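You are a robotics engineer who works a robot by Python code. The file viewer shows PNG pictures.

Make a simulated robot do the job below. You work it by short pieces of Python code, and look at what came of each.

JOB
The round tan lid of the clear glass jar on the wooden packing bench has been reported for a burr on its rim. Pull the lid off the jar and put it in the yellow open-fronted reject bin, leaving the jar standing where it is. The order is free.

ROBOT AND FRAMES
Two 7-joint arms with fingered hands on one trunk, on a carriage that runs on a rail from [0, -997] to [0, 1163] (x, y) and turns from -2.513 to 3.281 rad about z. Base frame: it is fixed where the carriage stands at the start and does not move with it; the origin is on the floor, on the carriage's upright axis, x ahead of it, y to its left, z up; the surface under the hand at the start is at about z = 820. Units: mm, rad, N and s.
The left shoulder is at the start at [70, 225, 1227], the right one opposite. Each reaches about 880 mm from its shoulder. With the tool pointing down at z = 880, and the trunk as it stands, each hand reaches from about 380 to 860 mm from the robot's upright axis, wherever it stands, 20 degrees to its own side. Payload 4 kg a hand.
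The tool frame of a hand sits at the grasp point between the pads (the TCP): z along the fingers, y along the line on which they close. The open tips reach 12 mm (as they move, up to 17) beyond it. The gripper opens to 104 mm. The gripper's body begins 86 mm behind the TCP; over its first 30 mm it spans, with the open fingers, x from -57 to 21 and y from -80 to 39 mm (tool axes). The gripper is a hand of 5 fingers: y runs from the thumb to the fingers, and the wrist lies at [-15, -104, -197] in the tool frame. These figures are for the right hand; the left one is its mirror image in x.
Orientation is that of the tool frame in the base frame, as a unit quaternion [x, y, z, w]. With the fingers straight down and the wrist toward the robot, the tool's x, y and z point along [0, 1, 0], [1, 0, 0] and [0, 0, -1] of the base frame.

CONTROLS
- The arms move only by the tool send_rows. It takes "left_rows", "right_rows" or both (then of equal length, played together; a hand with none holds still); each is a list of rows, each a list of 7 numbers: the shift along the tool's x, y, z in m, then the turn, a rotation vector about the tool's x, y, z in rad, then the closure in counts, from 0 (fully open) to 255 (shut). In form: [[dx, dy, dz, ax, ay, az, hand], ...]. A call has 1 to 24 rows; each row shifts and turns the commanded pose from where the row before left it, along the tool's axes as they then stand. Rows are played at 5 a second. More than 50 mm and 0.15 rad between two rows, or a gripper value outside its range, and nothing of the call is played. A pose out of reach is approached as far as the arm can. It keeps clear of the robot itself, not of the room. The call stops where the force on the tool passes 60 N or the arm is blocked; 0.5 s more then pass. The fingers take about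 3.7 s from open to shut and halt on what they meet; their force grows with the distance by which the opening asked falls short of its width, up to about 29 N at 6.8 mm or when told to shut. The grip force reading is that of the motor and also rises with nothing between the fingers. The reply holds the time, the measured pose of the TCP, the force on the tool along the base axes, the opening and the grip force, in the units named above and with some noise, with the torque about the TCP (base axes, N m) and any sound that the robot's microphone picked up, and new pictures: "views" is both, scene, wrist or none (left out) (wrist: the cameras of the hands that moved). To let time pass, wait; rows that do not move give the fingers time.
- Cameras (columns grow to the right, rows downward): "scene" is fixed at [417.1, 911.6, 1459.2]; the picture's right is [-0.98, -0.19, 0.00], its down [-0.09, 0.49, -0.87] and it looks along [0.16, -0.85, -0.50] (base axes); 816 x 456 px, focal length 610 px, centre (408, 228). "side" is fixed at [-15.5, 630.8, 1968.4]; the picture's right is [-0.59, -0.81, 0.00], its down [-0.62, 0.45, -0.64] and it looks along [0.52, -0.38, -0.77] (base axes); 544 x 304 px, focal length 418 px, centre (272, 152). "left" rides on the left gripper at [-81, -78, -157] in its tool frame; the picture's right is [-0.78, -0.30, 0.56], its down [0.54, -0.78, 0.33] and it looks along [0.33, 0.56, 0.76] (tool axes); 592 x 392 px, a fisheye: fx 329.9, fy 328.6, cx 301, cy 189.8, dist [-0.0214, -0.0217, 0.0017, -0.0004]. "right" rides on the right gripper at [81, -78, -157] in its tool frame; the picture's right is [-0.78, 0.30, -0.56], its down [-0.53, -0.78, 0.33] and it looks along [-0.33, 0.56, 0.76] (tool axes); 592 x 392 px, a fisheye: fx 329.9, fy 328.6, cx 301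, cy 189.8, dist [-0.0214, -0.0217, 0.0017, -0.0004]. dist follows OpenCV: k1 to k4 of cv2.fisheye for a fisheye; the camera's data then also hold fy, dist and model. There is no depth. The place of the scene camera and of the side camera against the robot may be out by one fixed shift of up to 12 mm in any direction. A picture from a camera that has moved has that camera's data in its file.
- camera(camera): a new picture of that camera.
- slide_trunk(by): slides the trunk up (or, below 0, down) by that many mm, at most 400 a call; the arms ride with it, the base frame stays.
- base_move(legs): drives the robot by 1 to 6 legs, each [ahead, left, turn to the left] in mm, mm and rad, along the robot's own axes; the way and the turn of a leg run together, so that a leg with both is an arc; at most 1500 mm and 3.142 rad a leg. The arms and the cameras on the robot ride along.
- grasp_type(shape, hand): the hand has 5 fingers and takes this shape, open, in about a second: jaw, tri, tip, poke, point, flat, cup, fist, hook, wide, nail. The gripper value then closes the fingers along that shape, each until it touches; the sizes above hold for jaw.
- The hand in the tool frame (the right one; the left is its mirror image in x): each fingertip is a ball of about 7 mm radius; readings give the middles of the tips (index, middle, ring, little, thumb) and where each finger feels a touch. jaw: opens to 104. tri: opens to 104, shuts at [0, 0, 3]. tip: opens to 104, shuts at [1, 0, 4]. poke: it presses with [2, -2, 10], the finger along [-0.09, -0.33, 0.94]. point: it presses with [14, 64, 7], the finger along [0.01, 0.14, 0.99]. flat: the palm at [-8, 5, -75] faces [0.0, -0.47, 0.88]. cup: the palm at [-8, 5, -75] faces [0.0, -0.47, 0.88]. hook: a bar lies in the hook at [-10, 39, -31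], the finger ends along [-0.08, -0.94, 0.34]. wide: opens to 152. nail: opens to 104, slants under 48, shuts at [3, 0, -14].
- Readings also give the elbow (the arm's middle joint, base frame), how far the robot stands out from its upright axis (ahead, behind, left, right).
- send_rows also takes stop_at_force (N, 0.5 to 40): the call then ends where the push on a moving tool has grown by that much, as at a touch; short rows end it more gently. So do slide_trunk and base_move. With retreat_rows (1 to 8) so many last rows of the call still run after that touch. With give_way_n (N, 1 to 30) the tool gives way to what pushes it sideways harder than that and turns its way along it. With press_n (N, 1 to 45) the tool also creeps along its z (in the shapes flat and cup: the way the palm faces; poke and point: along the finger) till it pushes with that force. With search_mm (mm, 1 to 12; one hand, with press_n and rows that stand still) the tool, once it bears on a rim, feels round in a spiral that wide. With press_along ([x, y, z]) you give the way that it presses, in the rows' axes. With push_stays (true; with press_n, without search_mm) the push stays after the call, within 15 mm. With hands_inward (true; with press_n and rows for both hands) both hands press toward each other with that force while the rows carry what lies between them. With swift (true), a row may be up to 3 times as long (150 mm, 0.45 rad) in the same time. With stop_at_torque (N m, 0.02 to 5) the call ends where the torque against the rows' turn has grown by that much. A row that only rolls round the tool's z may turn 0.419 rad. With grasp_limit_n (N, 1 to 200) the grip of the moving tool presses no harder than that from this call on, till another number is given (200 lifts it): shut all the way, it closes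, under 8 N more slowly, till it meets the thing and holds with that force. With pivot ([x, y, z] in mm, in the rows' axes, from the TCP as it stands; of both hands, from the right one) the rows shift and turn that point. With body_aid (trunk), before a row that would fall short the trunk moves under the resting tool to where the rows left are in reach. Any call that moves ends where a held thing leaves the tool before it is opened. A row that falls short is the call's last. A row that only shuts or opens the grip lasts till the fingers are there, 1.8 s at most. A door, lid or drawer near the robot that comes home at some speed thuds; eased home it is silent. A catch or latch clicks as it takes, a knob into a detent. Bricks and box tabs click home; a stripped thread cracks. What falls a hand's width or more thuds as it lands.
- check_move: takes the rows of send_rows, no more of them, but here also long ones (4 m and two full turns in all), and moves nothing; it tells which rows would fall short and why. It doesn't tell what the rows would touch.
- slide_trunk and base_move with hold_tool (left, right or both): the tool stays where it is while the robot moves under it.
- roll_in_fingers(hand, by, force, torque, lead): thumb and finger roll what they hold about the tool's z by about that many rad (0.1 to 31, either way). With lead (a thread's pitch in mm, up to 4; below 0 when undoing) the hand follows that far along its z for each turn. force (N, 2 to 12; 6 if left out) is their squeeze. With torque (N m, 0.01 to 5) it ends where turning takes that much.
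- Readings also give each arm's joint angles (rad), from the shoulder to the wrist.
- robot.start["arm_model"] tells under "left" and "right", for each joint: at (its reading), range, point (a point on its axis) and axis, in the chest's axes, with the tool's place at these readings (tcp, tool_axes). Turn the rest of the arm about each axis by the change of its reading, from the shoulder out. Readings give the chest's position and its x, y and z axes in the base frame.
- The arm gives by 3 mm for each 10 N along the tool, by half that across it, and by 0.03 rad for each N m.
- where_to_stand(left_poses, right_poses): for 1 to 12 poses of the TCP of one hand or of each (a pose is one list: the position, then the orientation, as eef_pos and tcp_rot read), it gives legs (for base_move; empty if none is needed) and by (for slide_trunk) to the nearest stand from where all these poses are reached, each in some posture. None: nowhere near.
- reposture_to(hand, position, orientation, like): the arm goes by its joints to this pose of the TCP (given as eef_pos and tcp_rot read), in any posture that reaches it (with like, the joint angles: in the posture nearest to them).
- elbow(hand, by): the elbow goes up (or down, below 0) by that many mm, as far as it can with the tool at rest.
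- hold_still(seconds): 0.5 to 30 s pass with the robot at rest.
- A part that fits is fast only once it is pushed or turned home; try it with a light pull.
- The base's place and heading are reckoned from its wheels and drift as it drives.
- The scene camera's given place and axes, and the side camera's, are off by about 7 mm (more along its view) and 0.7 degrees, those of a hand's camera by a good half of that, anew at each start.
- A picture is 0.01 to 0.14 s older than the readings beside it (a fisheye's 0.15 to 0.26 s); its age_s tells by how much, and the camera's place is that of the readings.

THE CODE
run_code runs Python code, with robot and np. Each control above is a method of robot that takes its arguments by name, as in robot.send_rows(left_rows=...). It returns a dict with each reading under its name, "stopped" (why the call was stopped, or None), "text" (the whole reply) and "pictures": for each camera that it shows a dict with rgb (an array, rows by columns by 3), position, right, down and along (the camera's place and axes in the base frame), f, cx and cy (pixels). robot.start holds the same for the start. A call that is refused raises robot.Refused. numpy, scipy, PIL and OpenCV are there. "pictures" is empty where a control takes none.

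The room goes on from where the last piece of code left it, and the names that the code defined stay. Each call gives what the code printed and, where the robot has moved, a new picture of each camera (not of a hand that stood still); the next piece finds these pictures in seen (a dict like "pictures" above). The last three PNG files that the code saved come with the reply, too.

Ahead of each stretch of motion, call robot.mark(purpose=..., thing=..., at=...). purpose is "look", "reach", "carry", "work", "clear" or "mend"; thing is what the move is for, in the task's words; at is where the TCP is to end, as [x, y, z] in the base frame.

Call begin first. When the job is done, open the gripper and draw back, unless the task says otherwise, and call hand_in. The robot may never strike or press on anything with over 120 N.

Request:
begin()

```text
The code runs in /workdir/runs/start0.
clock: 0.0
left_eef_pos: [318.2, 461.3, 1162.0]
left_tcp_rot: [0.707, 0.707, 0.0, 0.0]
left_contact_force: [0.3, 0.0, -0.6]
left_torque: [-0.02, 0.0, 0.01]
left_grip_width: 104.0
left_finger_force: 0.1
left_shape: jaw
left_fingertips: [[-5.7, 57.7, 2.7], [10.9, 58.6, 4.0], [28.4, 59.8, 0.0], [42.7, 56.9, -19.3], [-0.2, -58.5, 1.2]]
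left_joint angles: [-0.436, 1.134, 1.306, 2.257, 1.529, -1.838, 0.271]
left_elbow: [19.7, 540.2, 1110.5]
right_eef_pos: [515.3, 78.3, 1185.3]
right_tcp_rot: [0.707, 0.707, 0.0, 0.0]
right_contact_force: [0.1, -0.1, -0.2]
right_torque: [0.0, 0.0, -0.03]
right_grip_width: 103.6
right_finger_force: 0.0
right_shape: jaw
right_fingertips: [[6.2, 58.0, 3.5], [-10.5, 58.9, 4.0], [-27.8, 59.1, 1.0], [-42.5, 56.7, -19.1], [0.3, -59.7, 2.4]]
right_joint angles: [1.751, 0.112, -1.299, 1.67, -2.023, 1.808, -1.702]
right_elbow: [402.0, -242.2, 1294.1]
trunk travel left (down, up): [-722.0, 218.0]
robot x, y, heading: [-0.9, -2.3, -0.002]
stands out: [591.0, 228.0, 1383.0, 1217.0]
chest position: [-0.1, -0.1, 1227.7]
chest axes: [[1.0, 0.0, 0.0], [0.0, 1.0, 0.0], [0.0, 0.0, 1.0]]
at 0 s; pictures: scene, right, left, side
```

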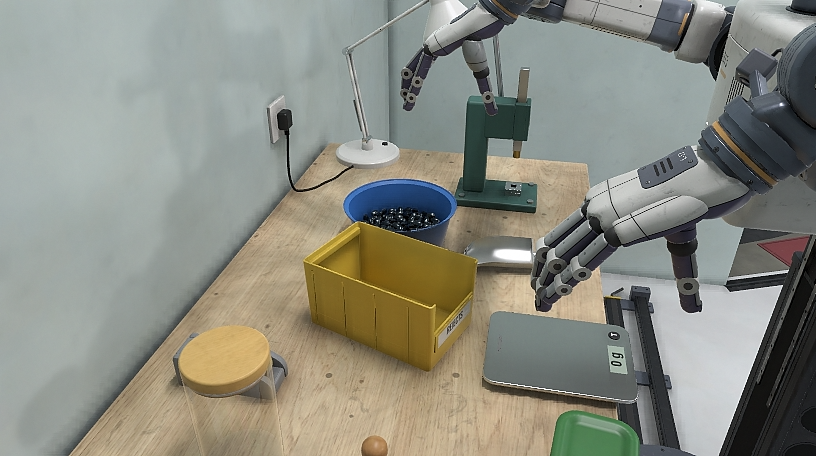

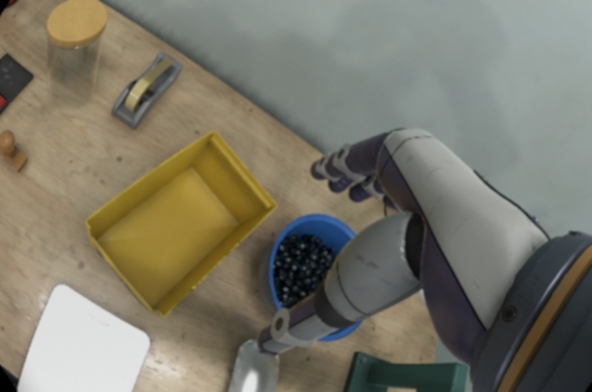

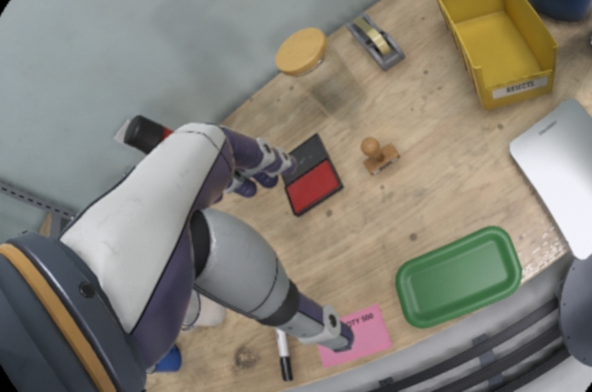

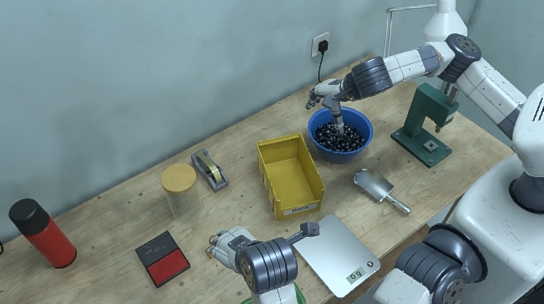

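```python
from PIL import Image
import cv2, json
S=robot.start
print(S.keys())
P=S['pictures']
for k,v in P.items():
    print(k,{a:(b if a!='rgb' else b.shape) for a,b in v.items()})
    Image.fromarray(v['rgb']).save(f'start_{k}.png')
print(json.dumps(S['arm_model'],default=lambda o:o.tolist()))
def crop(p,box,s,name):
    im=Image.fromarray(p['rgb']).crop(box); im=im.resize((im.width*s,im.height*s),Image.BICUBIC); im.save(name)
crop(P['scene'],(140,300,340,456),5,'a.png')
crop(P['side'],(130,130,250,250),7,'b.png')
crop(P['left'],(250,0,420,150),6,'c.png')
```

```text
dict_keys(['stopped', 'text', 'clock', 'left_eef_pos', 'left_tcp_rot', 'left_contact_force', 'left_torque', 'left_grip_width', 'left_finger_force', 'left_shape', 'left_fingertips', 'left_joint angles', 'left_elbow', 'right_eef_pos', 'right_tcp_rot', 'right_contact_force', 'right_torque', 'right_grip_width', 'right_finger_force', 'right_shape', 'right_fingertips', 'right_joint angles', 'right_elbow', 'trunk travel left (down, up)', 'robot x, y, heading', 'stands out', 'chest position', 'chest axes', 'pictures', 'arm_model'])
scene {'position': array([ 417.1,  911.6, 1459.2]), 'right': array([-0.9826, -0.1857,  0.    ]), 'down': array([-0.0924,  0.4888, -0.8675]), 'along': array([ 0.1611, -0.8524, -0.4975]), 'f': 610.5, 'cx': 408.0, 'cy': 228.0, 'age_s': 0.092, 'rgb': (456, 816, 3)}
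right {'position': array([ 433.9,  159.3, 1341.2]), 'right': array([ 0.2977, -0.7761,  0.556 ]), 'down': array([-0.7773, -0.5352, -0.3308]), 'along': array([ 0.5543, -0.3337, -0.7625]), 'f': 329.9, 'cx': 301.0, 'cy': 189.8, 'fy': 328.6, 'dist': array([-0.0214, -0.0217,  0.0017, -0.0004]), 'model': 'fisheye', 'age_s': 0.205, 'rgb': (392, 592, 3)}
left {'position': array([ 238.5,  383.2, 1319.4]), 'right': array([-0.2957, -0.7766, -0.5563]), 'down': array([-0.7773,  0.5342, -0.3324]), 'along': array([ 0.5553,  0.3341, -0.7616]), 'f': 329.9, 'cx': 301.0, 'cy': 189.8, 'fy': 328.6, 'dist': array([-0.0214, -0.0217,  0.0017, -0.0004]), 'model': 'fisheye', 'age_s': 0.211, 'rgb': (392, 592, 3)}
side {'position': array([ -15.5,  630.8, 1968.4]), 'right': array([-0.5927, -0.8054,  0.    ]), 'down': array([-0.6181,  0.4549, -0.6411]), 'along': array([ 0.5164, -0.38  , -0.7674]), 'f': 417.6, 'cx': 272.0, 'cy': 152.0, 'age_s': 0.094, 'rgb': (304, 544, 3)}
{"left": {"at": [-0.43686, 1.13377, 1.3062, 2.25723, 1.52978, -1.83818, 0.27053], "range": [[-1.15192, 2.96706], [-0.40143, 2.56563], [-2.56563, 2.56563], [0.03491, 2.51327], [-2.86234, 2.86234], [-2.00713, 2.00713], [-3.00197, 3.00197]], "point": [[70.0, 155.0, 0.0], [70.0, 225.0, 0.0], [51.7, 317.4, -39.1], [21.2, 541.2, -116.8], [85.8, 534.0, -35.2], [212.7, 477.8, 132.5], [245.8, 477.7, 88.6]], "axis": [[0.0, -1.0, 0.0], [0.9061, 0.0, -0.423], [0.1791, -0.906, 0.3835], [0.7744, -0.1107, -0.623], [-0.5829, 0.2582, -0.7704], [-0.2142, -0.9635, -0.1609], [-0.6019, 0.0004, 0.7985]], "slides": [false, false, false, false, false, false, false], "tcp": [317.1, 462.7, -64.8], "tool_axes": [[0.0007, 1.0, 0.0], [1.0, -0.0007, 0.0002], [0.0002, 0.0, -1.0]]}, "right": {"at": [1.75091, 0.11205, -1.298, 1.67063, -2.02301, 1.80886, -1.70239], "range":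 [[-1.15192, 2.96706], [-0.40143, 2.56563], [-2.56563, 2.56563], [0.03491, 2.51327], [-2.86234, 2.86234], [-2.00713, 2.00713], [-3.00197, 3.00197]], "point": [[70.0, -155.0, 0.0], [70.0, -225.0, 0.0], [169.7, -236.4, 18.2], [403.5, -243.9, 66.2], [419.0, -145.5, 97.5], [410.3, 64.1, 155.2], [443.4, 64.1, 111.3]], "axis": [[0.0, -1.0, 0.0], [0.1792, 0.0, -0.9838], [0.9776, -0.1118, 0.1781], [-0.2022, -0.2677, 0.942], [-0.04, 0.9634, 0.2652], [-0.7918, 0.1313, -0.5965], [0.6017, 0.0, -0.7987]], "slides": [false, false, false, false, false, false, false], "tcp": [514.7, 79.1, -42.0], "tool_axes": [[0.0001, 1.0, 0.0001], [1.0, -0.0001, -0.0002], [-0.0002, 0.0001, -1.0]]}}
at 0 s; pictures: a.png, b.png, c.png
```

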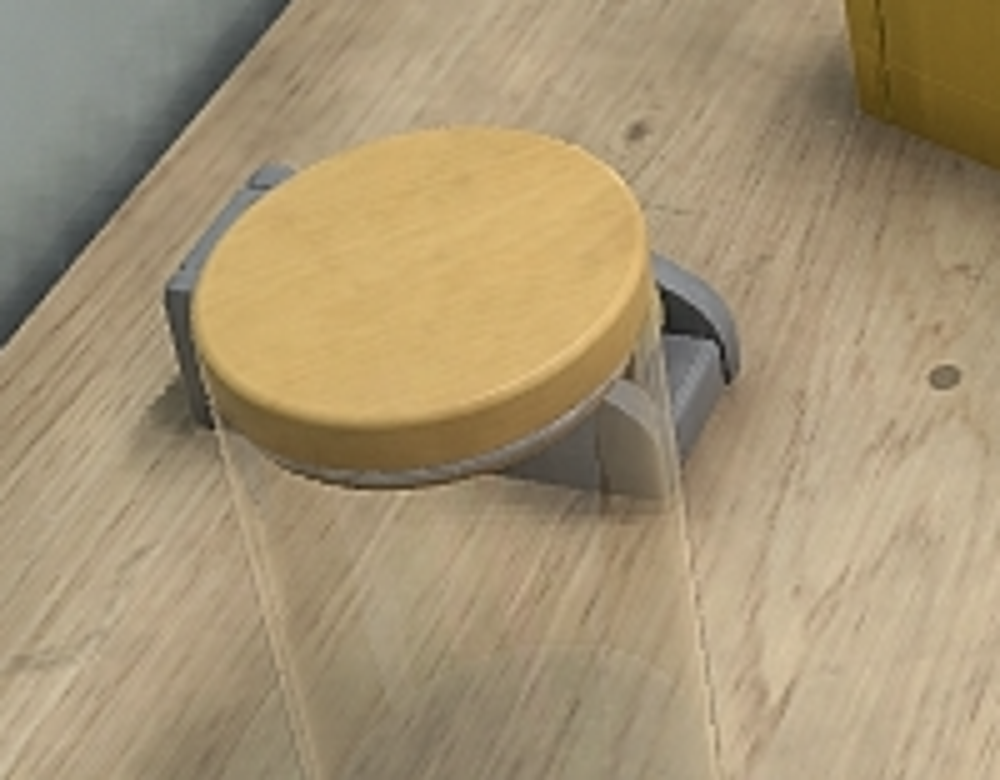

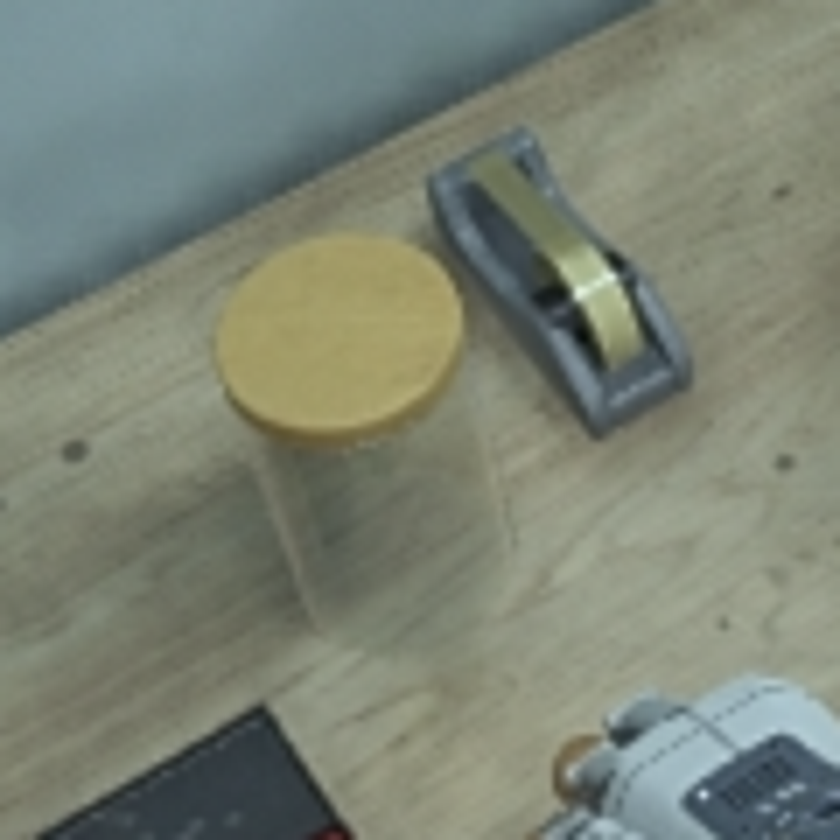

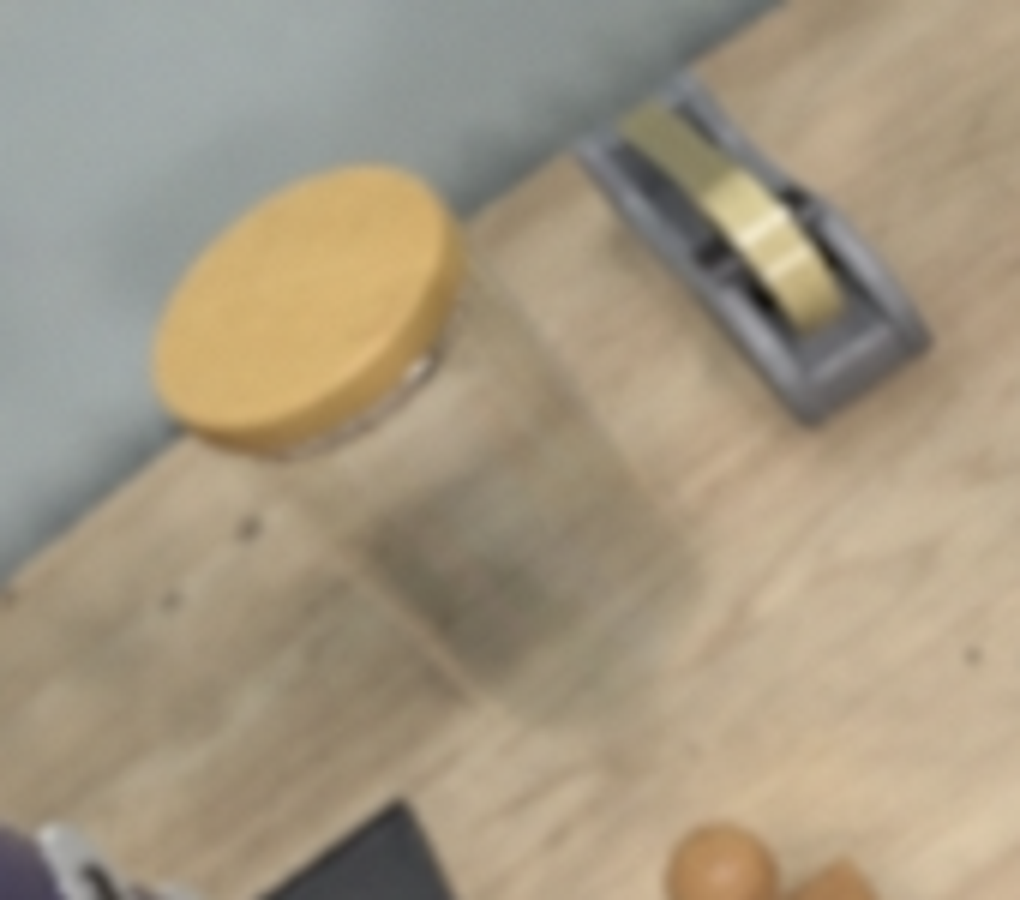

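```python
from scipy.spatial.transform import Rotation as R
from scipy.optimize import least_squares
def axes(p): return np.array([p['right'],p['down'],p['along']])
def proj(p,X):
    X=np.atleast_2d(X); c=(X-p['position'])@axes(p).T
    if p.get('model')=='fisheye':
        r=np.hypot(c[:,0],c[:,1]); th=np.arctan2(r,c[:,2]); k=p['dist']
        td=th*(1+k[0]*th**2+k[1]*th**4+k[2]*th**6+k[3]*th**8); r=np.maximum(r,1e-9)
        return np.c_[p['f']*td*c[:,0]/r+p['cx'],p['fy']*td*c[:,1]/r+p['cy']]
    return np.c_[p['f']*c[:,0]/c[:,2]+p['cx'],p['f']*c[:,1]/c[:,2]+p['cy']]
def ray(p,uv):
    if p.get('model')=='fisheye':
        x=(uv[0]-p['cx'])/p['f']; y=(uv[1]-p['cy'])/p['fy']; td=np.hypot(x,y); k=p['dist']; th=td
        for i in range(30): th=td/(1+k[0]*th**2+k[1]*th**4+k[2]*th**6+k[3]*th**8)
        d=np.array([np.sin(th)*x/td,np.sin(th)*y/td,np.cos(th)])
    else:
        d=np.array([(uv[0]-p['cx'])/p['f'],(uv[1]-p['cy'])/p['f'],1]); d/=np.linalg.norm(d)
    return d@axes(p)
def onz(p,uv,z):
    d=ray(p,uv); return p['position']+d*(z-p['position'][2])/d[2]
def tri(obs):
    A=np.zeros((3,3));b=np.zeros(3)
    for p,uv in obs:
        d=ray(p,uv); M=np.eye(3)-np.outer(d,d); A+=M;b+=M@p['position']
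    X=np.linalg.solve(A,b); return X,[np.round(proj(p,X)[0]-uv,1) for p,uv in obs]
np.set_printoptions(precision=3,suppress=True)
print(tri([(P['scene'],(224,355)),(P['side'],(178.3,177.3)),(P['left'],(300.3,49.5)),(P['right'],(77,21))]))
crop(P['right'],(0,0,400,392),3,'a.png')
crop(P['side'],(100,60,420,304),4,'b.png')
crop(P['left'],(240,0,592,392),3,'c.png')
```

```text
(array([719.851, 428.362, 992.07 ]), [array([ 1. , -2.8]), array([-0.8,  2.2]), array([3.4, 1. ]), array([ 2.8, -5.1])])
at 0 s; pictures: a.png, b.png, c.png
```

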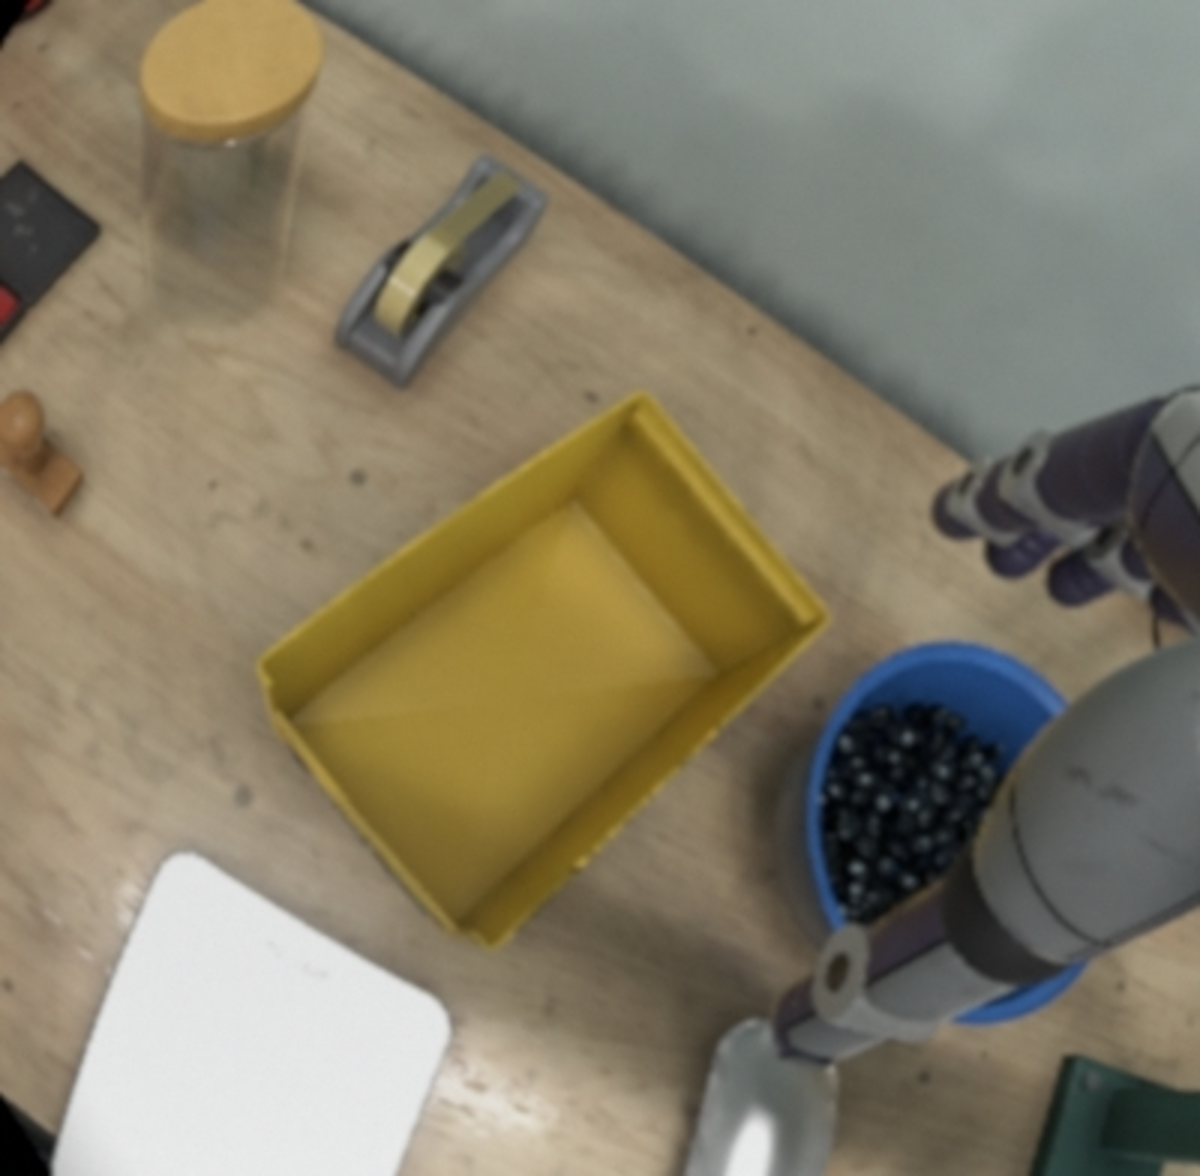

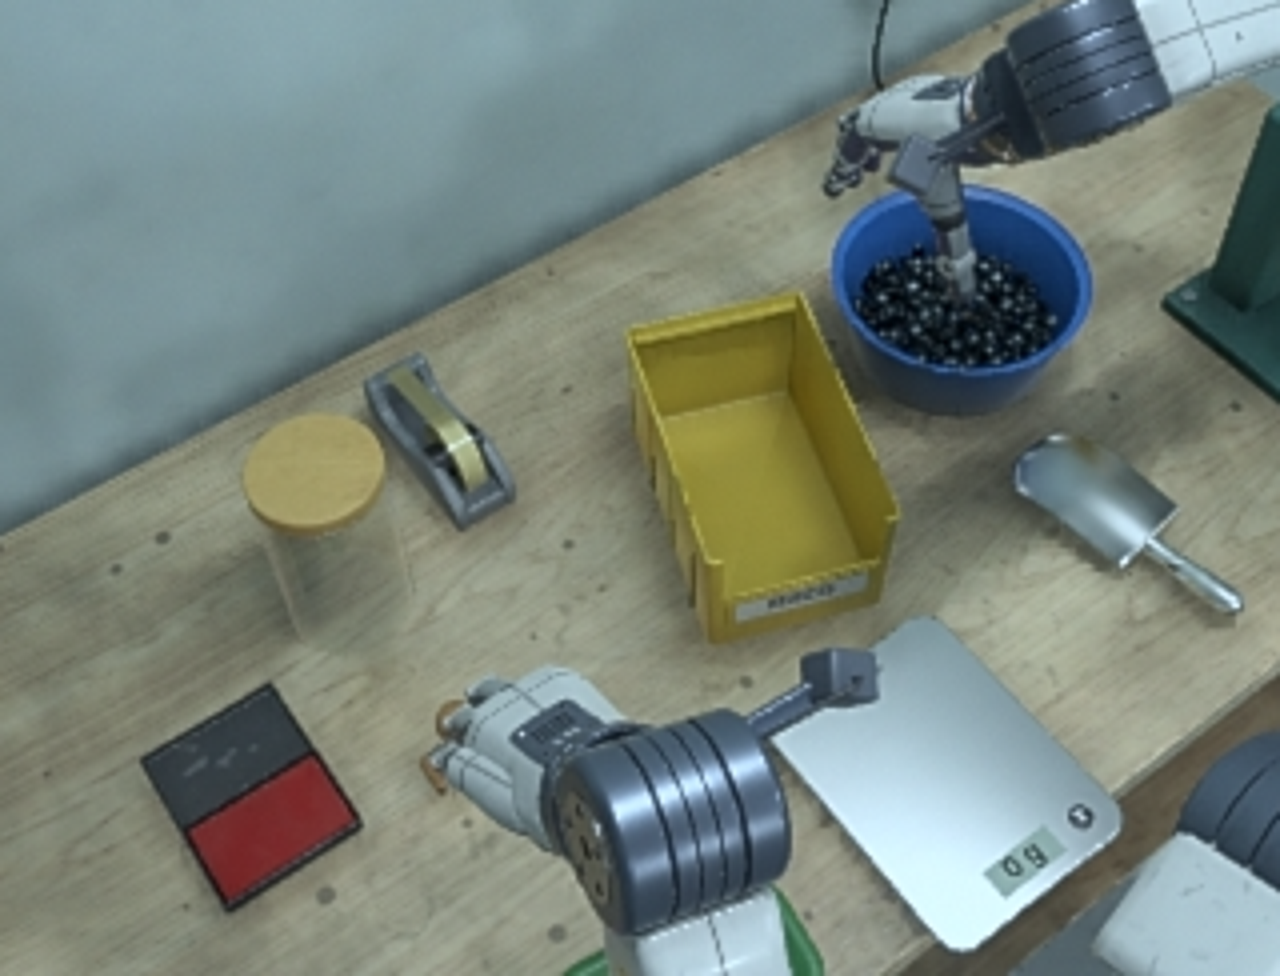

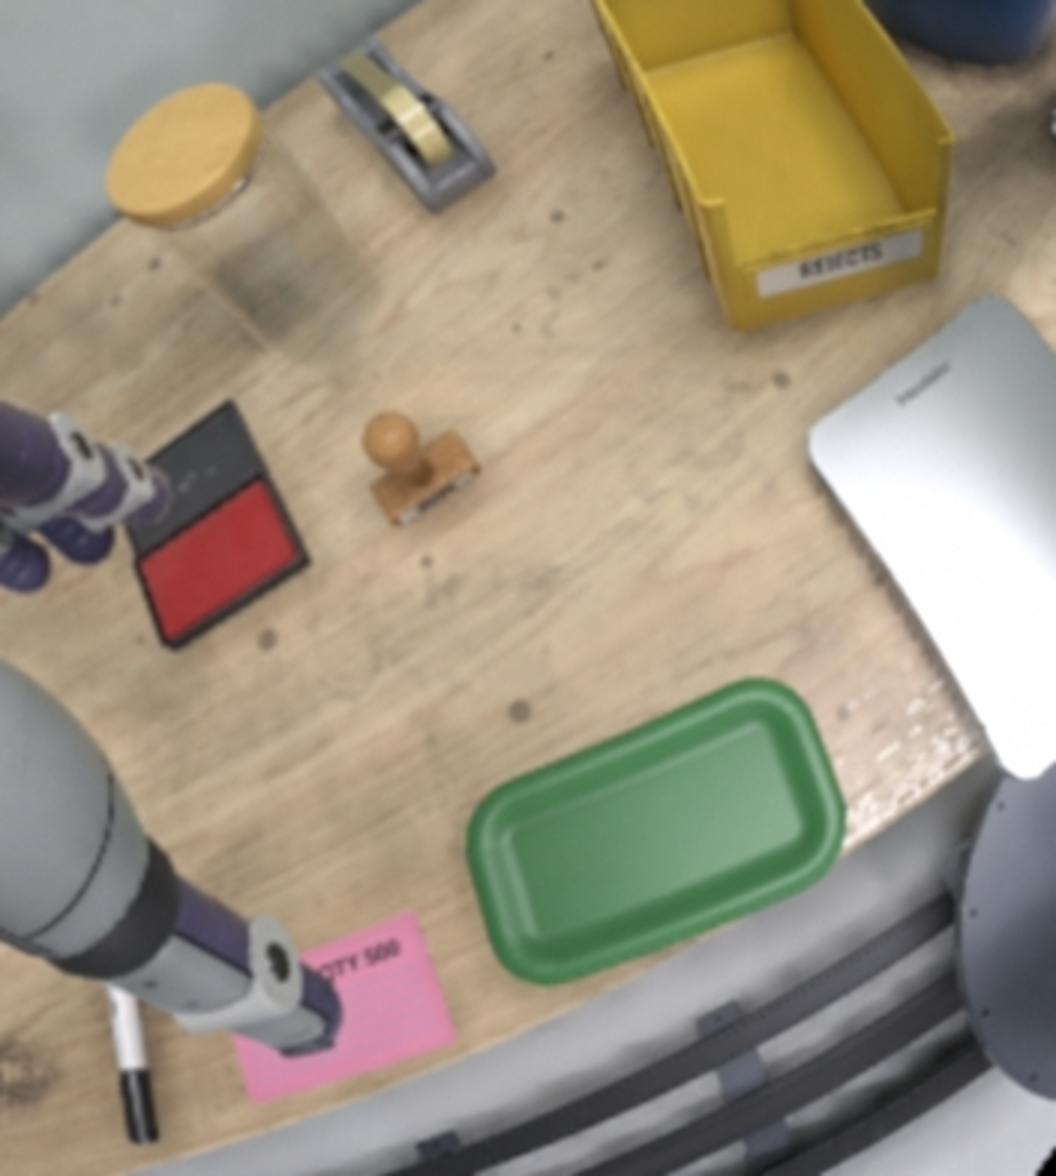

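```python
crop(P['scene'],(260,200,560,456),4,'a.png')
crop(P['scene'],(380,20,560,140),6,'b.png')
crop(P['scene'],(510,220,730,330),5,'c.png')
```

```text
at 0 s; pictures: a.png, b.png, c.png
```

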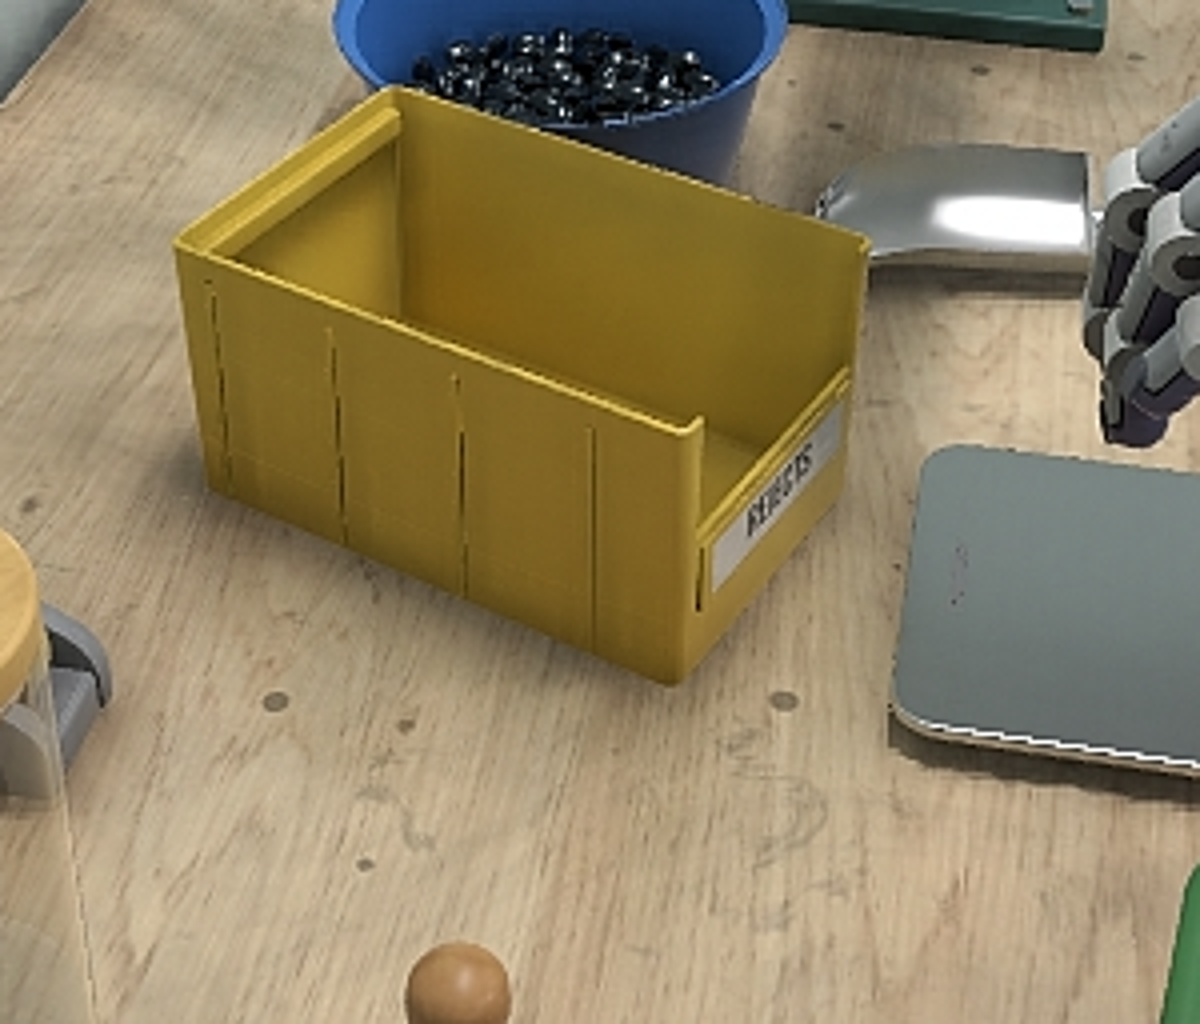

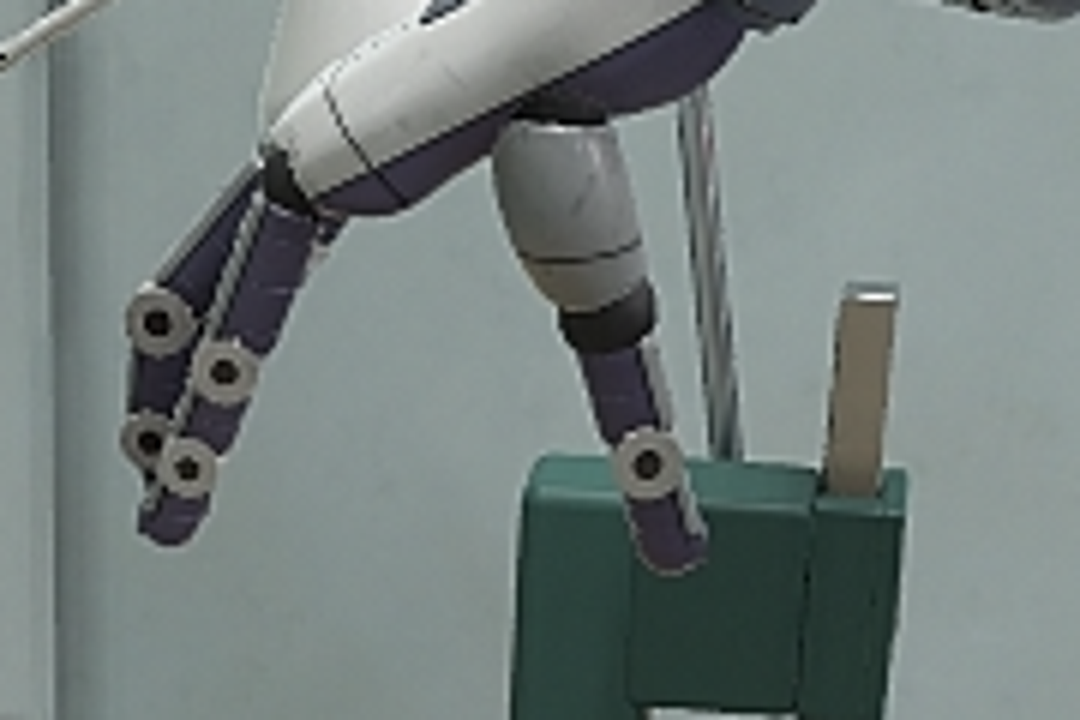

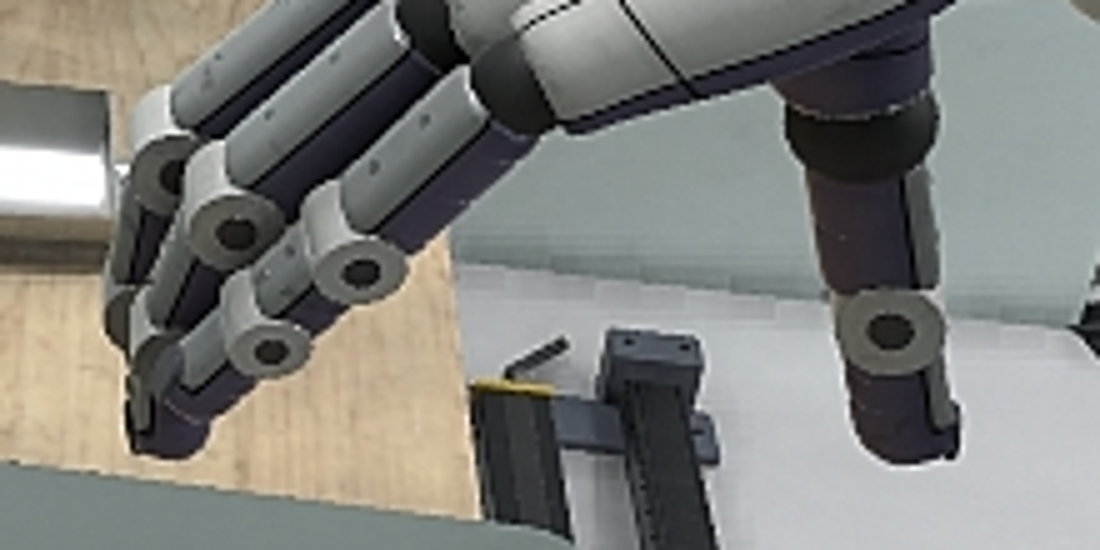

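```python
def cs(u,v): return (u/4+260,v/4+200)
def cd(u,v): return (u/4+100,v/4+60)
def cl(u,v): return (u/3+240,v/3)
def cr(u,v): return (u/3,v/3)
LM={
'kA':dict(scene=cs(275,701),side=cd(568,544),left=cl(558,216),right=cr(358,477)),
'kB':dict(scene=cs(784,700),side=cd(745,681),left=cl(781,379),right=cr(243,796)),
'kC':dict(scene=cs(366,864),side=cd(533,636),left=cl(517,328),right=cr(213,484)),
'kD':dict(scene=cs(406,724),left=cl(599,265),right=cr(307,545)),
'kE':dict(scene=cs(30,505),side=cd(566,390),left=cl(549,54),right=cr(591,396)),
'kF':dict(side=cd(325,895),left=cl(267,639)),
'kG':dict(side=cd(556,933),left=cl(519,711)),
'kH':dict(side=cd(162,538),left=cl(155,263)),
'kI':dict(side=cd(550,272),right=cr(752,330)),
'kJ':dict(side=cd(1114,397),right=cr(923,1077),scene=cs(836,126)),
'kK':dict(side=cd(1235,407),scene=cs(980,70)),
'bBL':dict(scene=cs(177,243),side=cd(628,331),right=cr(644,394)),
'bBR':dict(scene=cs(392,87),side=cd(802,293),right=cr(830,616)),
'bFR':dict(scene=cs(869,241),side=cd(900,516),left=cl(953,139),right=cr(497,947)),
'bFL':dict(scene=cs(686,434),side=cd(708,566),left=cl(705,207),right=cr(258,664)),
'bFLb':dict(scene=cs(675,686),side=cd(714,644),left=cl(738,331)),
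'ink':dict(side=cd(272,682),left=cl(231,399),right=cr(100,230)),
'stamp':dict(scene=cs(458,995),left=cl(391,439),right=cr(19,418)),
'tape1':dict(side=cd(462,530),left=cl(435,213),right=cr(335,340)),
'tape2':dict(side=cd(516,498),left=cl(495,173),right=cr(402,388)),
}
def tipw(r,h,i): return np.array(r[h+'_eef_pos'])+R.from_quat(r[h+'_tcp_rot']).apply(r[h+'_fingertips'][i])
KN=[('scene',tipw(S,'right',4),(672/6+380,540/6+20)),('scene',tipw(S,'left',4),(903/5+510,418/5+220)),('scene',tipw(S,'right',0),(170/6+380,517/6+20))]
for c,X,uv in KN: print(proj(P[c],X),uv)
cams=['scene','side','left','right']
def adj(p,x):
    q=dict(p); q['position']=p['position']+x[:3]; r=R.from_rotvec(x[3:6])
    for a in ['right','down','along']: q[a]=r.apply(p[a])
    return q
names=list(LM); X0=np.array([tri([(P[c],uv) for c,uv in LM[n].items()])[0] for n in names])
def res(x):
    C={c:adj(P[c],x[6*i:6*i+6]) for i,c in enumerate(cams)}; X=x[25:].reshape(-1,3); o=[]
    for i,c in enumerate(cams):
        sp,sr=(8,0.010) if i<2 else (2.5,0.005)
        o+=list(x[6*i:6*i+3]/sp)+list(x[6*i+3:6*i+6]/sr)
    for n,Xi in zip(names,X):
        for c,uv in LM[n].items(): o+=list((proj(C[c],Xi)[0]-uv)/(0.4 if n[0]=='k' else 0.8))
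        if n[0]=='k': o.append((Xi[2]-x[24])/0.3)
    for c,Xk,uv in KN: o+=list((proj(C[c],Xk)[0]-uv)/1.5)
    o.append((x[24]-820)/6)
    return np.array(o)
sol=least_squares(res,np.r_[np.zeros(24),820,X0.ravel()],x_scale='jac')
x=sol.x; print(sol.cost,len(sol.fun)); print(x[:24].reshape(4,6),x[24])
C={c:adj(P[c],x[6*i:6*i+6]) for i,c in enumerate(cams)}
XL=dict(zip(names,x[25:].reshape(-1,3)))
for n in names: print(n,XL[n],[np.round(proj(C[c],XL[n])[0]-uv,1) for c,uv in LM[n].items()])
print(tri([(C['scene'],(224,355)),(C['side'],(178.3,177.3)),(C['left'],(300.3,49.5)),(C['right'],(77,20))]))
camx=x[:24].reshape(4,6).copy()
```

```text
[[491.567 105.689]] (492.0, 110.0)
[[694.912 292.049]] (690.6, 303.6)
[[408.078 102.78 ]] (408.3333333333333, 106.16666666666667)
14.38709018078138 164
[[-5.951 -4.822  7.623  0.003  0.005  0.011]
 [ 4.009 -0.741 -7.83   0.007  0.002 -0.004]
 [-1.705 -2.098  0.847 -0.001  0.011  0.   ]
 [-1.036  0.963  1.812  0.003 -0.006 -0.004]] 818.1175607742159
kA [658.297 262.037 818.107] [array([ 0.1, -0. ]), array([-0.,  0.]), array([-0. ,  0.1]), array([ 0.1, -0.1])]
kB [471.97  223.18  818.129] [array([-0.1, -0.1]), array([0.1, 0.2]), array([0.1, 0.2]), array([ 0.1, -0.2])]
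kC [603.257 331.934 818.081] [array([ 0., -0.]), array([0., 0.]), array([-0.1, -0.2]), array([-0.1,  0.1])]
kD [607.148 263.908 818.1  ] [array([0.1, 0. ]), array([ 0.1, -0.1]), array([ 0. , -0.2])]
kE [793.21  172.801 818.181] [array([-0.2, -0. ]), array([ 0.1, -0. ]), array([0. , 0.5]), array([0.2, 0.1])]
kF [515.927 563.876 818.113] [array([ 0. , -0.1]), array([-0.,  0.])]
kG [395.941 448.592 818.119] [array([-0.,  0.]), array([ 0., -0.])]
kH [862.994 524.608 818.11 ] [array([ 0.1, -0.2]), array([-0.1,  0.2])]
kI [919.136 106.139 818.113] [array([0.1, 0. ]), array([ 0. , -0.1])]
kJ [ 500.101 -205.335  818.117] [array([-0.1,  0.1]), array([ 0.1, -0. ]), array([0., 0.])]
kK [ 429.636 -281.869  818.117] [array([-0., -0.]), array([0., 0.])]
bBL [727.347 148.575 941.07 ] [array([-0.1, -0.1]), array([-0.1,  0.1]), array([-0.1,  0.1])]
bBR [677.418  11.883 941.703] [array([-0.1, -0.1]), array([-0.8, -0.2]), array([-0. ,  0.5])]
bFR [461.721  90.398 939.245] [array([-0.7,  0.2]), array([-0.1, -0.2]), array([ 0.5, -0.4]), array([-0.4,  0.4])]
bFL [511.028 229.882 940.655] [array([-0.1,  0.6]), array([ 0.2, -0.4]), array([-0.1, -0.7]), array([-0.4,  0.4])]
bFLb [513.184 223.716 817.653] [array([ 0., -0.]), array([-0.4,  0.2]), array([ 0.2, -0.1])]
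ink [683.949 515.812 825.67 ] [array([0.1, 0.2]), array([0.4, 0.1]), array([-0. , -0.5])]
stamp [544.345 430.573 880.607] [array([-0.,  0.]), array([-0.4, -0.2]), array([0. , 0.4])]
tape1 [719.006 326.168 823.351] [array([-0.3,  0. ]), array([-0.1, -0.2]), array([-0. ,  0.3])]
tape2 [720.191 273.199 820.737] [array([-0.3,  0.3]), array([ 0.2, -0.2]), array([-0. , -0.1])]
(array([717.743, 429.045, 992.442]), [array([0.5, 0.7]), array([0. , 0.2]), array([ 0. , -0.4]), array([ 0.4, -0.6])])
at 0 s; pictures: none, as the robot has not moved
```

```python
def lidcontour(p,box,s=6):
    im=np.array(Image.fromarray(p['rgb']).crop(box).resize(((box[2]-box[0])*s,(box[3]-box[1])*s),Image.BICUBIC)).astype(float)
    sat=(im[...,0]-im[...,2])/(im[...,0]+im[...,2]+1)
    return im,sat
boxes={'scene':(165,315,290,410),'side':(150,155,205,205),'left':(265,20,340,90),'right':(35,0,120,60)}
CT={}
for c,b in boxes.items():
    im,sat=lidcontour(P[c],b); h,w=sat.shape
    inn=np.median(sat[h//2-20:h//2+20,w//2-20:w//2+20]); out=np.median(sat[-10:,:]); 
    m=(sat>(inn*0.55+out*0.45)).astype(np.uint8); m=cv2.morphologyEx(m,cv2.MORPH_OPEN,np.ones((9,9)))
    ct=max(cv2.findContours(m,cv2.RETR_EXTERNAL,cv2.CHAIN_APPROX_NONE)[0],key=len)[:,0]
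    ct=ct[ct[:,1]>2]; CT[c]=((ct+0.5)/6+b[:2])[::12]; print(c,inn,out,len(CT[c]))
a=np.linspace(0,2*np.pi,120)
def circ(x,y,z,r): return np.c_[x+r*np.cos(a),y+r*np.sin(a),z+0*a]
def rs(x):
    o=[]
    for c in CT:
        pts=proj(C[c],np.r_[circ(x[0],x[1],x[2],x[3]-1.5),circ(x[0],x[1],x[2]-1.5,x[3]),circ(x[0],x[1],x[2]-x[4],x[3])])
        hull=cv2.convexHull(pts.astype(np.float32))
        o+=[cv2.pointPolygonTest(hull,(float(u),float(v)),True) for u,v in CT[c]]
    return np.array(o)
s2=least_squares(rs,[718,429,992,50,14],diff_step=1e-3,loss='soft_l1',f_scale=0.5); print(s2.x,np.std(s2.fun))
L=s2.x
def overlay(p,box,s,curves,name):
    im=np.array(Image.fromarray(p['rgb']).crop(box).resize(((box[2]-box[0])*s,(box[3]-box[1])*s),Image.BICUBIC))
    for cv in curves:
        for u,v in (proj(p,cv)-box[:2])*s: cv2.circle(im,(int(u),int(v)),1,(255,0,0),-1)
    Image.fromarray(im).save(name)
cur=[circ(L[0],L[1],L[2],L[3]),circ(L[0],L[1],L[2]-L[4],L[3]),circ(L[0],L[1],818,L[3]),circ(L[0],L[1],900,L[3])]
overlay(C['scene'],(140,300,340,456),5,cur,'a.png');overlay(C['right'],(10,0,150,130),7,cur,'b.png');overlay(C['left'],(250,0,420,150),6,cur,'c.png')
```

```text
scene 0.30063291139240506 0.16692466460268318 121
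side 0.22140221402214022 0.0547945205479452 50
left 0.29573170731707316 0.1377049180327869 67
right 0.3157894736842105 0.16956521739130434 70
[716.642 429.473 996.738  49.378  13.777] 0.4806871493492335
at 0 s; pictures: a.png, b.png, c.png
```

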